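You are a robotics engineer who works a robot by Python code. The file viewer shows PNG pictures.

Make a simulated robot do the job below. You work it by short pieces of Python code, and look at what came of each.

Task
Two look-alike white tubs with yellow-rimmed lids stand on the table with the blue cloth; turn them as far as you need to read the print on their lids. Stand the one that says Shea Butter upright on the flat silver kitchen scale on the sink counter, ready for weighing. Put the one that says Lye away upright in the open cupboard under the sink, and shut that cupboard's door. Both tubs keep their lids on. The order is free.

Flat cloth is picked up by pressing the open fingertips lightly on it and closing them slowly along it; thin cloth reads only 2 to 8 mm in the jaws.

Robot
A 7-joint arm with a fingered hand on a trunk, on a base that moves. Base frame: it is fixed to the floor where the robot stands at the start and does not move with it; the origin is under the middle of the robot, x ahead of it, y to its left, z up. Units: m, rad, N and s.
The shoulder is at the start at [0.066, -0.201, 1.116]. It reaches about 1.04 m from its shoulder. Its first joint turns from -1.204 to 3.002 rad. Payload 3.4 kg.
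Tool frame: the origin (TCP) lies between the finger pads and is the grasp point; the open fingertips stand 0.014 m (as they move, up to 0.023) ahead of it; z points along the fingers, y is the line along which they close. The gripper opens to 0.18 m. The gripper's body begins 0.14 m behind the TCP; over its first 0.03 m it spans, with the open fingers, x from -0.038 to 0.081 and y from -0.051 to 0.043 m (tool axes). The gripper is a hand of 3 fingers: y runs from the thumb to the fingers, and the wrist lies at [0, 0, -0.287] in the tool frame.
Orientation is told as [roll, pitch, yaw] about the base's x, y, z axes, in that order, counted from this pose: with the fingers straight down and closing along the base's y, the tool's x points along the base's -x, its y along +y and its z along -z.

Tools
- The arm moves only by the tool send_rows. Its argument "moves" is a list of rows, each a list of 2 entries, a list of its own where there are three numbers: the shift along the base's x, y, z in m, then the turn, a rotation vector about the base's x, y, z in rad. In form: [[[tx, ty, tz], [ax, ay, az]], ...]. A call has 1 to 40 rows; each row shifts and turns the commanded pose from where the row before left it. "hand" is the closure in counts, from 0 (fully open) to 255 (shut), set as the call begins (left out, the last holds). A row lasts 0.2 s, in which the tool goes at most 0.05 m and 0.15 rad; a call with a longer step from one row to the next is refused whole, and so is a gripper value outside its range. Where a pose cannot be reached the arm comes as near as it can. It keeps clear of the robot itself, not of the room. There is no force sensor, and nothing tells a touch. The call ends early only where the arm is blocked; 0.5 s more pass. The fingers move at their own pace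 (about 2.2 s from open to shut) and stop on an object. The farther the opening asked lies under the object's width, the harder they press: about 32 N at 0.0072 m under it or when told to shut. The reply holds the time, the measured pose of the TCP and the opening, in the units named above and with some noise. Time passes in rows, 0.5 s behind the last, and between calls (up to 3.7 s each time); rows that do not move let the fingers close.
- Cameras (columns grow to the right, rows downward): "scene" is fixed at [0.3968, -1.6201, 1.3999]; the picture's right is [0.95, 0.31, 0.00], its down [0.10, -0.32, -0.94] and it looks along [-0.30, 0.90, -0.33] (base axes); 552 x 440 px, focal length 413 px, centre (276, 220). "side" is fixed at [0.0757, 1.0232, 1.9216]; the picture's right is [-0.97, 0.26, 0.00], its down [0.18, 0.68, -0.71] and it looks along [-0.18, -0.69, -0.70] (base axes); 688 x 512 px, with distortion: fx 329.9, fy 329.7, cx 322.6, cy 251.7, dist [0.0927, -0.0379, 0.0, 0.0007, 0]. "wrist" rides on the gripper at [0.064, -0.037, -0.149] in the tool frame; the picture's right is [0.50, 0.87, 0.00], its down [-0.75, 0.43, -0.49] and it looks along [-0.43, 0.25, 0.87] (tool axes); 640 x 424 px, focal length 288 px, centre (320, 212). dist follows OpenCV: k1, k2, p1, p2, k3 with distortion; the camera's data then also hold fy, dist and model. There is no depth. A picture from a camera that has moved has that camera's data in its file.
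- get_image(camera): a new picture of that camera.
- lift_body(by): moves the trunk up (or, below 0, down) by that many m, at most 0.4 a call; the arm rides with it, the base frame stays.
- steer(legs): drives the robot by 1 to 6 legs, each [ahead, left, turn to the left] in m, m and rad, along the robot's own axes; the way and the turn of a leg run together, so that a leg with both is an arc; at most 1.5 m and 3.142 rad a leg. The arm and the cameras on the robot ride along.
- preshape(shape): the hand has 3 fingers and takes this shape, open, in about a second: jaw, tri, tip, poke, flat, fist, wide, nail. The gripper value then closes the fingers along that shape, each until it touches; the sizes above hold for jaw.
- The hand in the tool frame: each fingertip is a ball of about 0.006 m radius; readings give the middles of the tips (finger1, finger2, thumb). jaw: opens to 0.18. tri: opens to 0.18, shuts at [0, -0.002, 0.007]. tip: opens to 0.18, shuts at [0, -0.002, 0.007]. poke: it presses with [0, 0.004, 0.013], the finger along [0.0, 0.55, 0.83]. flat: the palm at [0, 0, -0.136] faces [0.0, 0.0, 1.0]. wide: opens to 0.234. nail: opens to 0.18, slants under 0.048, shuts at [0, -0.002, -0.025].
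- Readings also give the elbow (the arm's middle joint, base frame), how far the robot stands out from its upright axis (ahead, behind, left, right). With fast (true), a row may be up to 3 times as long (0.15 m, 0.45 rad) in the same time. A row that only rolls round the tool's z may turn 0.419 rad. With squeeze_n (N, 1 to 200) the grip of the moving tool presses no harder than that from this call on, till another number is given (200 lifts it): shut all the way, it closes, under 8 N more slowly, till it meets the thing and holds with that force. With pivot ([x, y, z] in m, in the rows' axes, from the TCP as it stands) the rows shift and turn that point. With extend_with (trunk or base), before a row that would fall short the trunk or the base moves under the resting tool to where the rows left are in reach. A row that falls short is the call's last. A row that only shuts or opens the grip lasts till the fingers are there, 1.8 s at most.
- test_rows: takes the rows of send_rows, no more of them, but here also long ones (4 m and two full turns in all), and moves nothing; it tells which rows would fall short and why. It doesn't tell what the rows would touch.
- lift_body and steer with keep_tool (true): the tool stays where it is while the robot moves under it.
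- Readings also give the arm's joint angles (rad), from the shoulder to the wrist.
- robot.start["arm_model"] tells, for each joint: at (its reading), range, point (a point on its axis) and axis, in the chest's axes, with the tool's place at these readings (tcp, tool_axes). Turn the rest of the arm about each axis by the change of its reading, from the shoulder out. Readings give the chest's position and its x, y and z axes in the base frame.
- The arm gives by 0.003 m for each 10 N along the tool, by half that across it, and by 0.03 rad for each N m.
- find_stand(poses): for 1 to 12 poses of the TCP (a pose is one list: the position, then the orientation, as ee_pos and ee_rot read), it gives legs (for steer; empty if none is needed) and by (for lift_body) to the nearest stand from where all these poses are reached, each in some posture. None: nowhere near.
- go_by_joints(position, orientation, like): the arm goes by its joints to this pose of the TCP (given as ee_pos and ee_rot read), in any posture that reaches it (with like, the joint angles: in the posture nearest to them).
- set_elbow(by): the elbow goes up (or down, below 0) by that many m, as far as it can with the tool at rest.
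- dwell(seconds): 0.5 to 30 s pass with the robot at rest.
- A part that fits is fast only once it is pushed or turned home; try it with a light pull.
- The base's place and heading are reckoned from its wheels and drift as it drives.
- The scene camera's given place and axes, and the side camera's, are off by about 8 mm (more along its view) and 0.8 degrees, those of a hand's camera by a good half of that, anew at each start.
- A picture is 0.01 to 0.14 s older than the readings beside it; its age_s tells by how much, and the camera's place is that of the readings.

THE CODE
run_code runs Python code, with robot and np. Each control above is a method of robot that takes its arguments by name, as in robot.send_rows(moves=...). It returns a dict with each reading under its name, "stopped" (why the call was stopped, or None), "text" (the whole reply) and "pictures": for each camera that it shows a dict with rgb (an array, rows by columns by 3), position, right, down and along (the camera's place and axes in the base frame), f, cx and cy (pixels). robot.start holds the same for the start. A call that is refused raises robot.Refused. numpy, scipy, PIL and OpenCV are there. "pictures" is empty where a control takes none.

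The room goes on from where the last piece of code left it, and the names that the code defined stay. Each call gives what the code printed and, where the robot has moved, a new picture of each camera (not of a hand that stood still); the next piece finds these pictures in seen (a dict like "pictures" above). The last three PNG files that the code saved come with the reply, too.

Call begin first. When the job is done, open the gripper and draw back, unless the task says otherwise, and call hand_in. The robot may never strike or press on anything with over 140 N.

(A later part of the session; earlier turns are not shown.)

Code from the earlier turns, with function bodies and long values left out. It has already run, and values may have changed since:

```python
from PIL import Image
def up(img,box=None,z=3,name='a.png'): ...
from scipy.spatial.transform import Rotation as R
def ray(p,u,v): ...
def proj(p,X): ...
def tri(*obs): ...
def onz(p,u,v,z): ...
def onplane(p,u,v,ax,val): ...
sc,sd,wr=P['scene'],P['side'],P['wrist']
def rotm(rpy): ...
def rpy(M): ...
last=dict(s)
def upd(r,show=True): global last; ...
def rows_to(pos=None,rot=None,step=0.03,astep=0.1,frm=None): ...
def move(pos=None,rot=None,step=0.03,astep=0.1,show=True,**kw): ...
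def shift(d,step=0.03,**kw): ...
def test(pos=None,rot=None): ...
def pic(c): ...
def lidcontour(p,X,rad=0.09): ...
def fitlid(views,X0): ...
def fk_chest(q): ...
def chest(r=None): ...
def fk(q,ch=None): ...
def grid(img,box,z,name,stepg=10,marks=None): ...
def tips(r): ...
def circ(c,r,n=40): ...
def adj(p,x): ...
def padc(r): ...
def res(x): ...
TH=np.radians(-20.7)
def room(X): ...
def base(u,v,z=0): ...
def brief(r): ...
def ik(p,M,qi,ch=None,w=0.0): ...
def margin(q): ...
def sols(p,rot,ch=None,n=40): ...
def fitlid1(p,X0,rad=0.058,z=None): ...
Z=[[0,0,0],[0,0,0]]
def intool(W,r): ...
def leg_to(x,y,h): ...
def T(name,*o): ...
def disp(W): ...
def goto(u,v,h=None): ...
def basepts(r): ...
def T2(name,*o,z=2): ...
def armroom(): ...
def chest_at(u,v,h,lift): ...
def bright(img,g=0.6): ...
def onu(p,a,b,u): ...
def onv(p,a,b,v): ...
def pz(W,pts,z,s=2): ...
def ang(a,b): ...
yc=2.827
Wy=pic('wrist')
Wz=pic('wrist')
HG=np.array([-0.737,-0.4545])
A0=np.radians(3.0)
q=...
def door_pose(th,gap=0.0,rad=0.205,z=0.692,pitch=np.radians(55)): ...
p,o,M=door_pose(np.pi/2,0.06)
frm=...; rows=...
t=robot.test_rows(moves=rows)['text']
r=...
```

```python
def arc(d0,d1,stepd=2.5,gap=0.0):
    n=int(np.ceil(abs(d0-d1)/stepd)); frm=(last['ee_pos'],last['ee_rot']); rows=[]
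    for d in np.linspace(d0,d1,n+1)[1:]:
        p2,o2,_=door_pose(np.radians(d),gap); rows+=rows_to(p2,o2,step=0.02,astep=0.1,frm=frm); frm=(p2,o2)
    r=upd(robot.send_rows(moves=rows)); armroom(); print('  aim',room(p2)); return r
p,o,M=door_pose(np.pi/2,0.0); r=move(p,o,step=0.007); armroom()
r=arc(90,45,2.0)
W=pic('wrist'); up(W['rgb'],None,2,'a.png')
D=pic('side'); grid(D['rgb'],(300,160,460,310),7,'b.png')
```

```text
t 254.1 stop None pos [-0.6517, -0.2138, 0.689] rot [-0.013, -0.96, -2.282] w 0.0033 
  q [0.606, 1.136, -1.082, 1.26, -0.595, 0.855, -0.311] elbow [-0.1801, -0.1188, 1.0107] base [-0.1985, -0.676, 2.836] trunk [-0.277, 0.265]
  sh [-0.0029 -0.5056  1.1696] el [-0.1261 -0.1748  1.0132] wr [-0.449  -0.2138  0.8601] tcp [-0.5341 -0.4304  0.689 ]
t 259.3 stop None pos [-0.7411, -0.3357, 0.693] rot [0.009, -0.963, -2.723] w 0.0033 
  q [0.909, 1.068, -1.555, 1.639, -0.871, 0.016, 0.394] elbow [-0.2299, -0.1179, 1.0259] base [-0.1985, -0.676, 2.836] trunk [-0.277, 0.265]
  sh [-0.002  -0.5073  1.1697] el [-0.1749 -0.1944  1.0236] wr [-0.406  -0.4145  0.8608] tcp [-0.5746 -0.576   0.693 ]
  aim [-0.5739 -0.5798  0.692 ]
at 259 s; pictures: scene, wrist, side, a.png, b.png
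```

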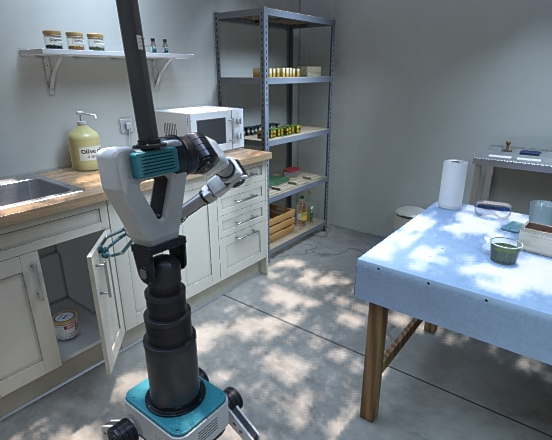

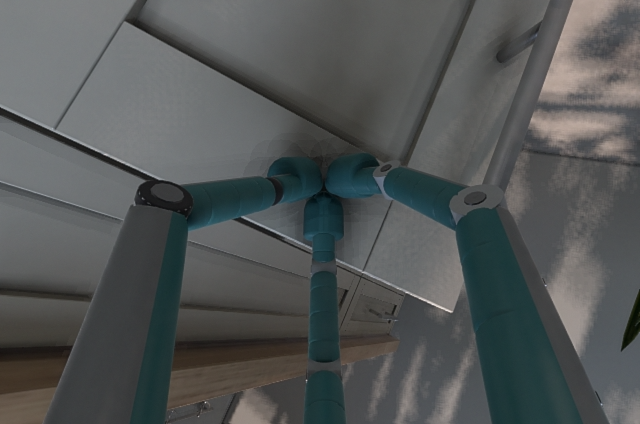

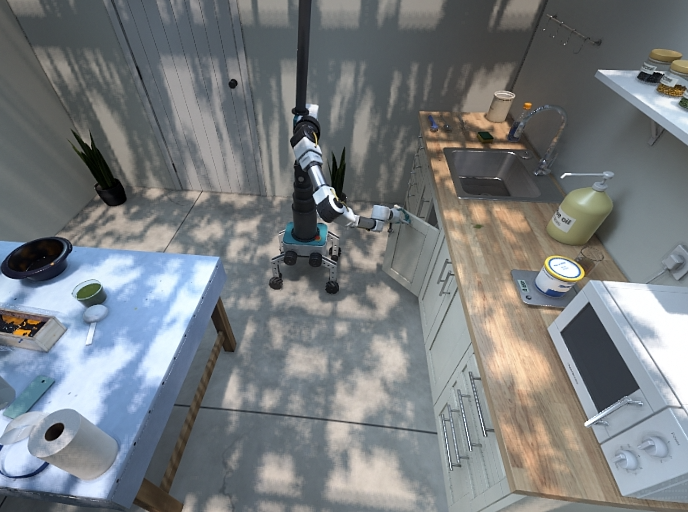

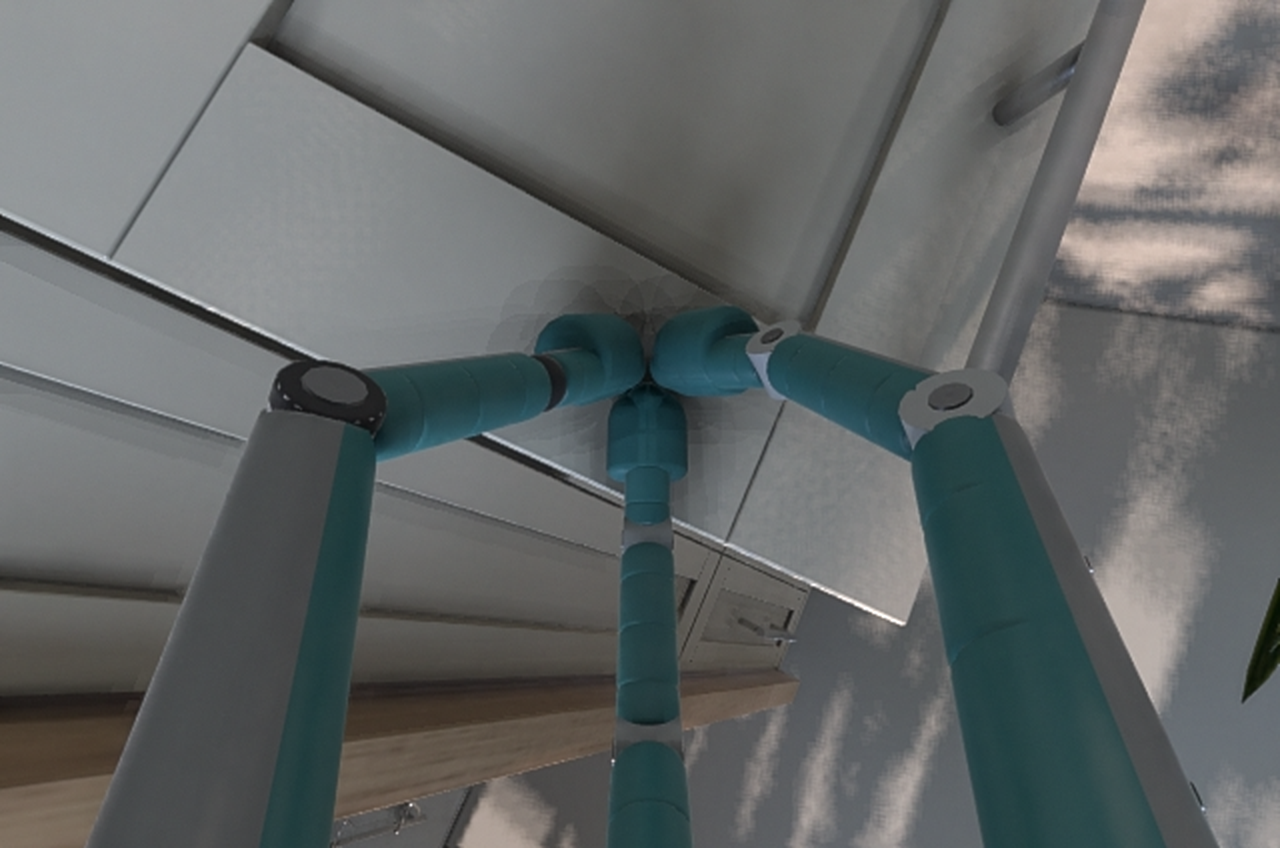

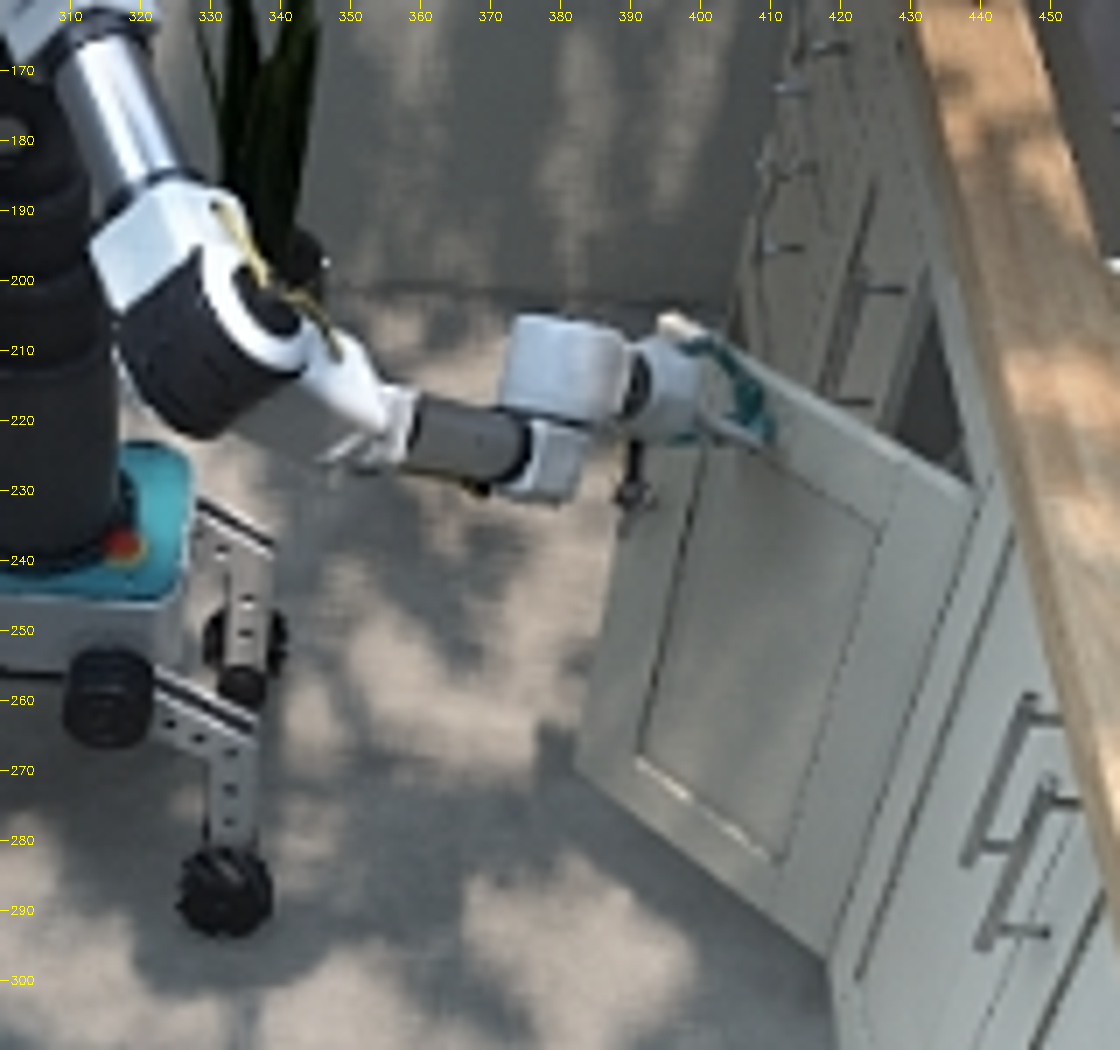

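```python
r=arc(45,5,2.0)
W=pic('wrist'); up(bright(W['rgb']),None,2,'a.png')
D=pic('side'); grid(D['rgb'],(330,150,470,310),7,'b.png')
S=pic('scene'); grid(S['rgb'],(0,200,200,400),6,'c.png')
```

```text
t 263.8 stop None pos [-0.8809, -0.3717, 0.6938] rot [-0.007, -0.958, -3.092] w 0.0033 
  q [1.337, 0.661, -2.098, 1.546, -0.253, -0.581, 0.384] elbow [-0.3999, -0.1772, 1.0509] base [-0.1985, -0.676, 2.836] trunk [-0.277, 0.265]
  sh [-0.0035 -0.5084  1.1695] el [-0.3131 -0.3104  1.0508] wr [-0.4743 -0.5717  0.8605] tcp [-0.6926 -0.6591  0.6938]
  aim [-0.6926 -0.6553  0.692 ]
at 264 s; pictures: scene, wrist, side, a.png, b.png, c.png
```

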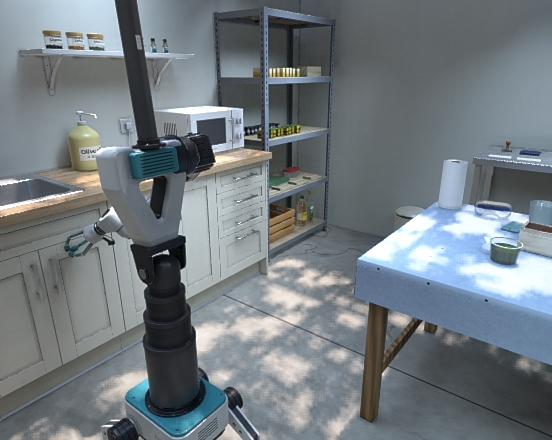

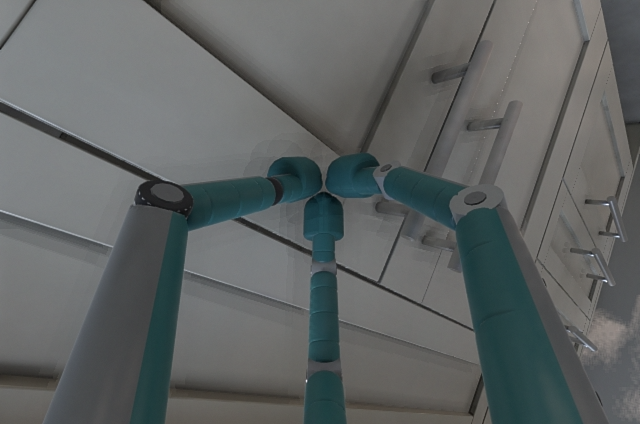

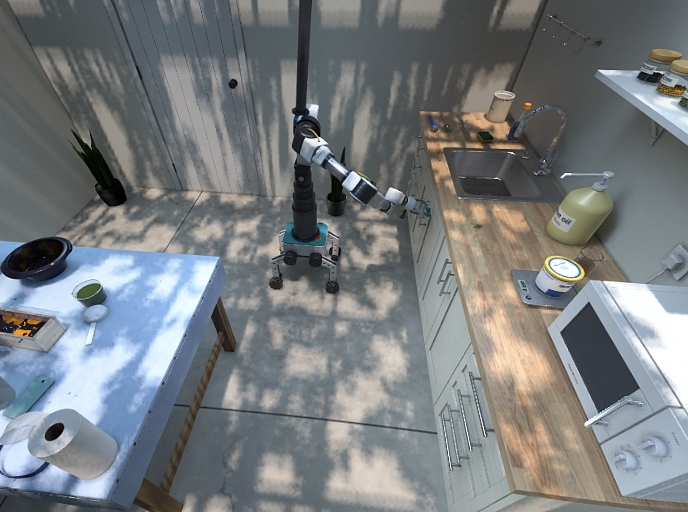

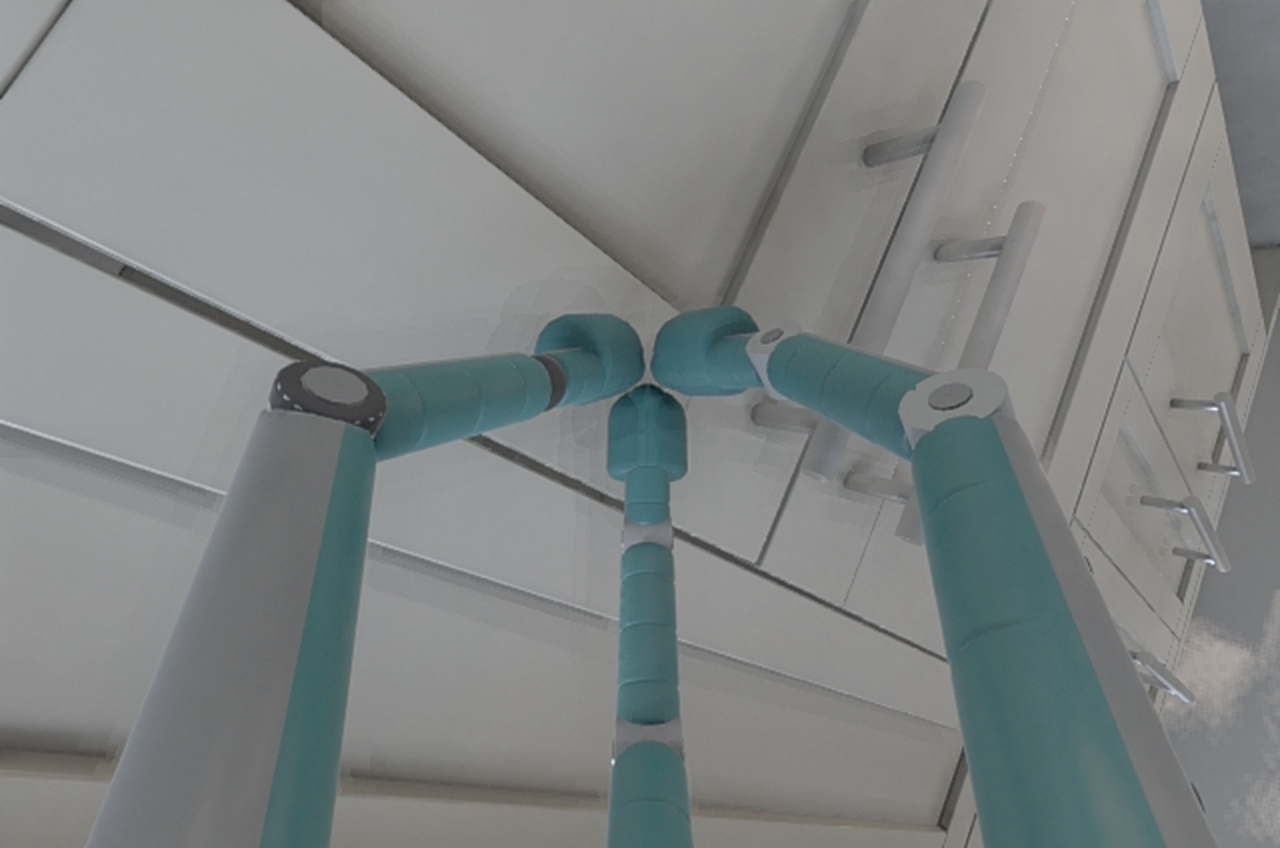

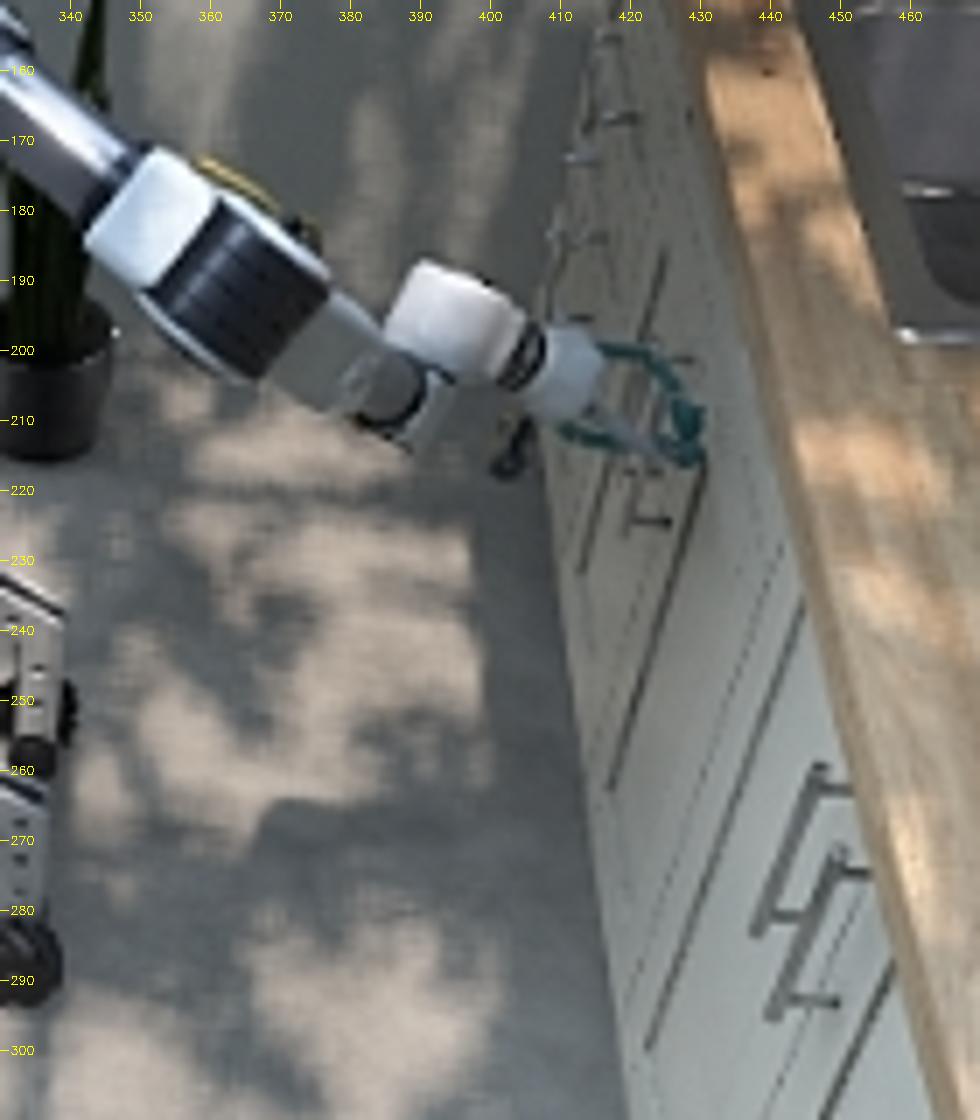

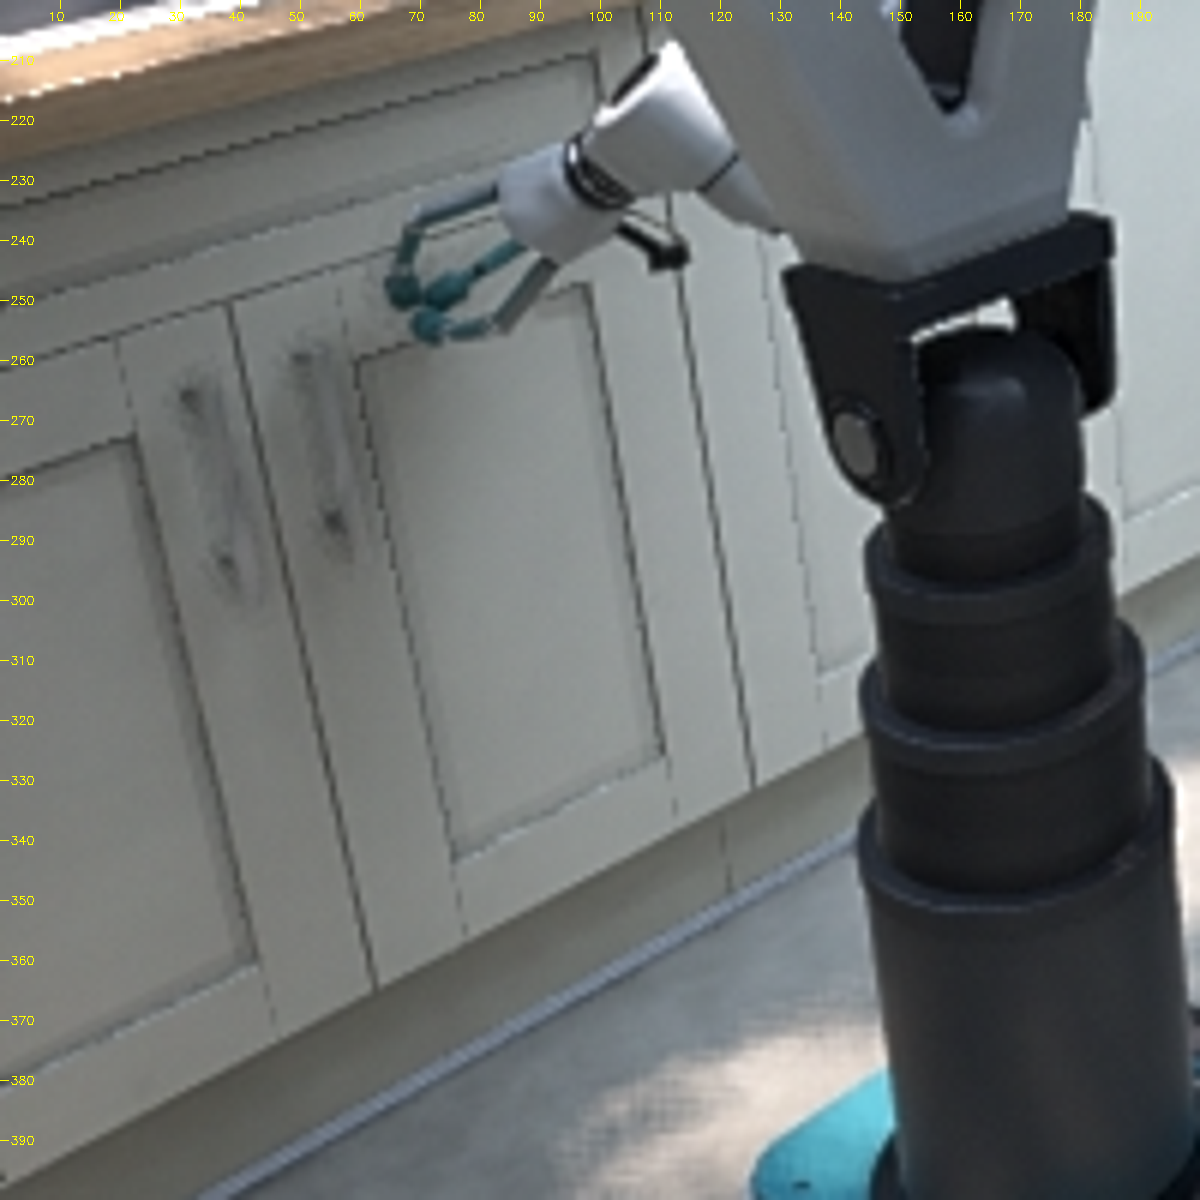

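```python
p=np.array(last['ee_pos'])+base(0.13,0.02,0.04)
test(p); r=move(p,None,step=0.015); armroom()
r=upd(robot.steer(legs=[[-0.2,0,0]]))
r=upd(robot.send_rows(moves=[Z]*2,hand=0)); r=upd(robot.dwell(seconds=3)); armroom()
W=pic('wrist'); S=pic('scene'); D=pic('side')
up(bright(W['rgb'],0.75),None,2,'a.png')
Image.fromarray(np.hstack([sc['rgb'],S['rgb']])).resize((1656,660),Image.LANCZOS).save('b.png')
Image.fromarray(np.hstack([sd['rgb'],D['rgb']])).resize((1926,717),Image.LANCZOS).save('c.png')
```

```text
every row is in reach
fingertips at the last pose, as now bent (base frame): [[-0.754, -0.4, 0.723], [-0.762, -0.401, 0.734], [-0.758, -0.389, 0.729]]
t 266.4 stop None pos [-0.7509, -0.3968, 0.7331] rot [-0.009, -0.958, -3.09] w 0.0033 
  q [1.332, 0.888, -2.145, 2.018, -0.318, -0.859, 0.298] elbow [-0.3295, -0.1304, 1.0676] base [-0.1984, -0.676, 2.836] trunk [-0.277, 0.265]
  sh [-0.0034 -0.5084  1.17  ] el [-0.2618 -0.2405  1.0674] wr [-0.3443 -0.5502  0.9016] tcp [-0.5622 -0.6366  0.7331]
t 268.3 stop None pos [-0.5655, -0.4537, 0.7354] rot [-0.009, -0.962, -3.095] w 0.0033 
  q [1.332, 0.89, -2.145, 2.019, -0.319, -0.859, 0.298] elbow [-0.1395, -0.1875, 1.0659] base [-0.0112, -0.7363, 2.826] trunk [-0.277, 0.265]
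t 270.6 stop None pos [-0.566, -0.4536, 0.735] rot [-0.01, -0.958, -3.094] w 0.1793 
  q [1.332, 0.888, -2.145, 2.019, -0.319, -0.859, 0.298] elbow [-0.1395, -0.1875, 1.0659] base [-0.0112, -0.7364, 2.826] trunk [-0.277, 0.265]
t 273.6 stop None pos [-0.5658, -0.4522, 0.7338] rot [-0.01, -0.958, -3.094] w 0.1793 
  q [1.332, 0.888, -2.145, 2.019, -0.319, -0.859, 0.298] elbow [-0.1395, -0.1875, 1.0659] base [-0.0112, -0.7364, 2.826] trunk [-0.277, 0.265]
  sh [ 0.1915 -0.4982  1.1697] el [-0.0658 -0.2291  1.0672] wr [-0.1493 -0.5387  0.9015] tcp [-0.3694 -0.623   0.7338]
at 274 s; pictures: scene, wrist, side, a.png, b.png, c.png
```

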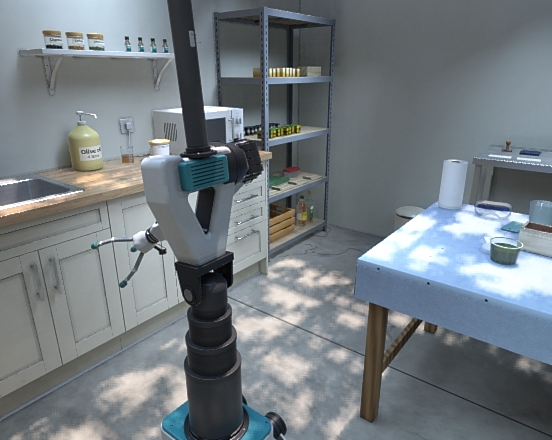

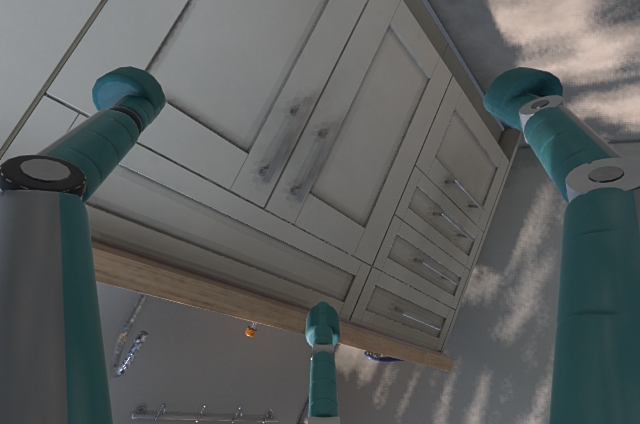

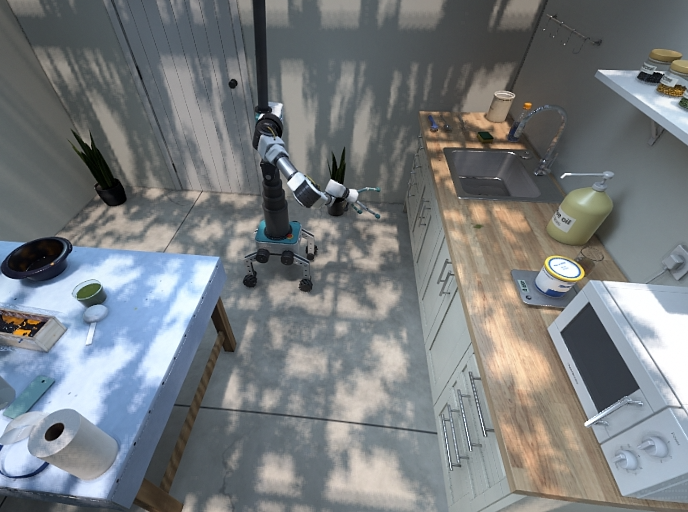

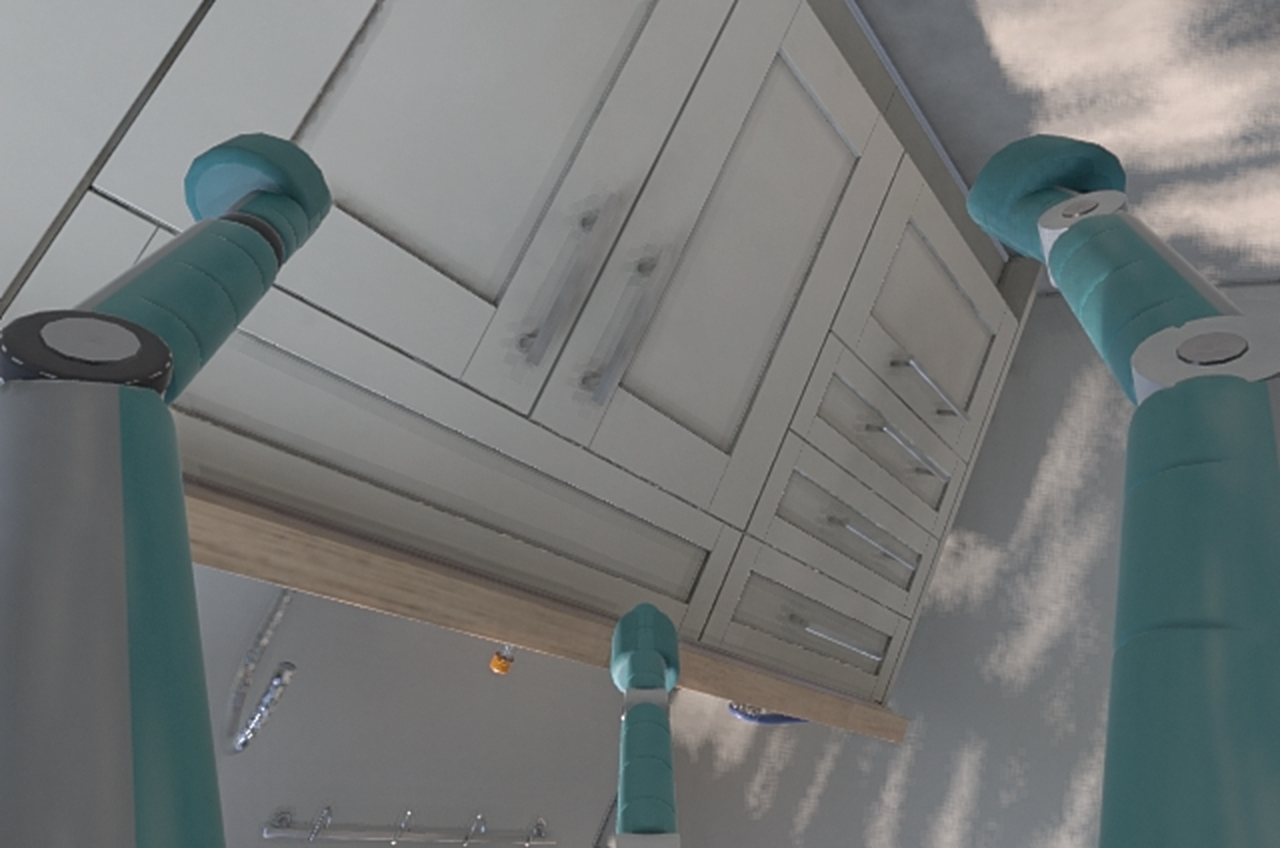

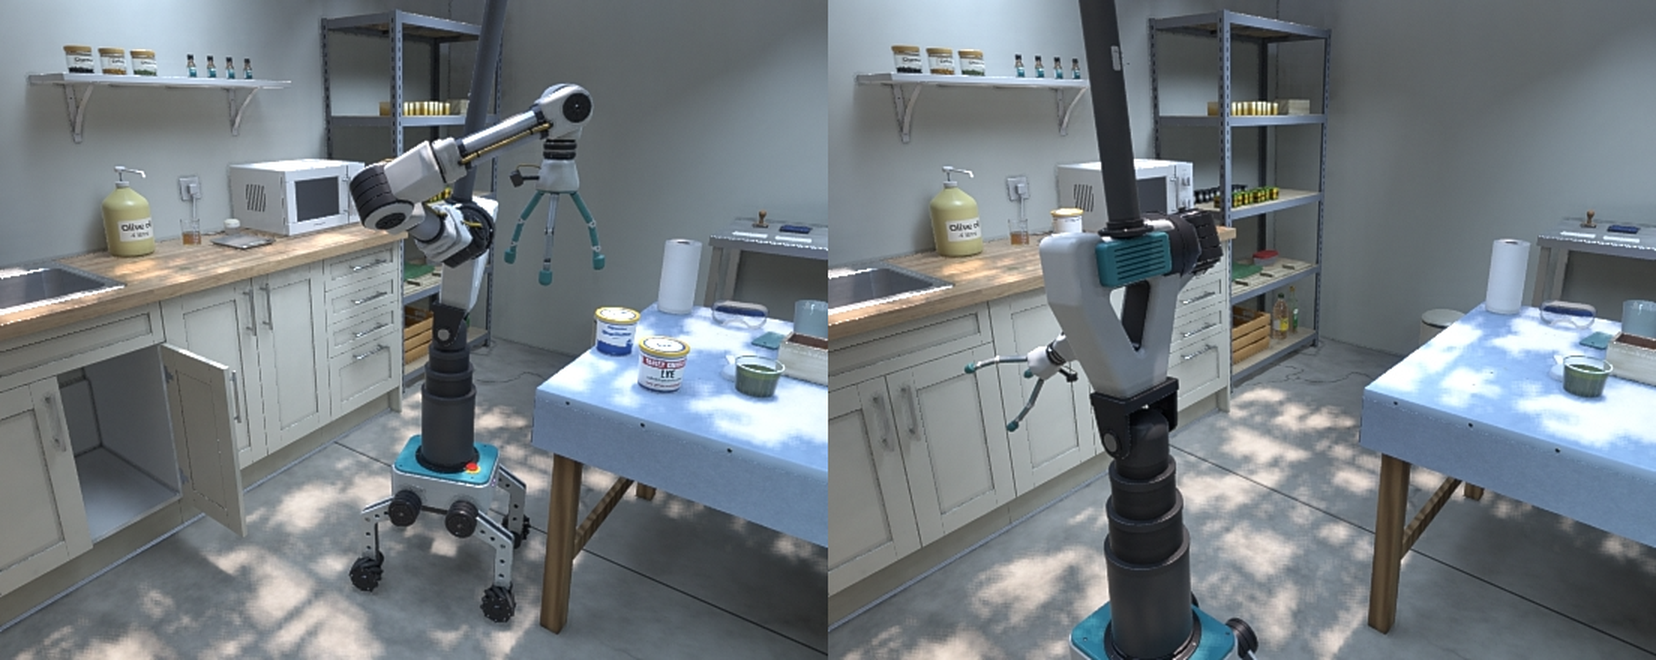

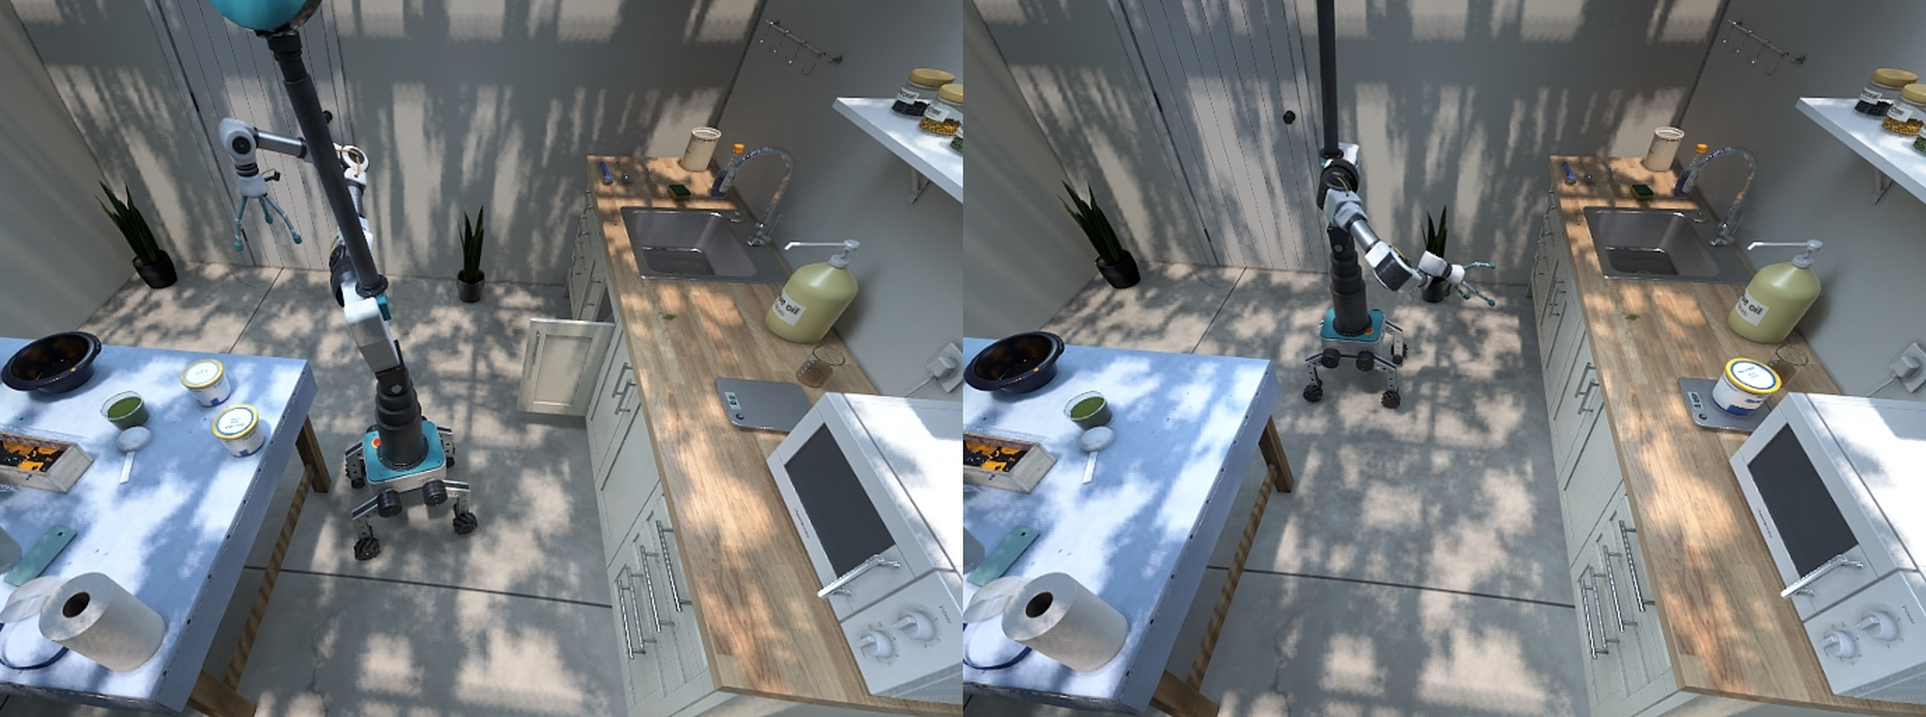

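Request:
hand_in()

```text
Handed in.
```

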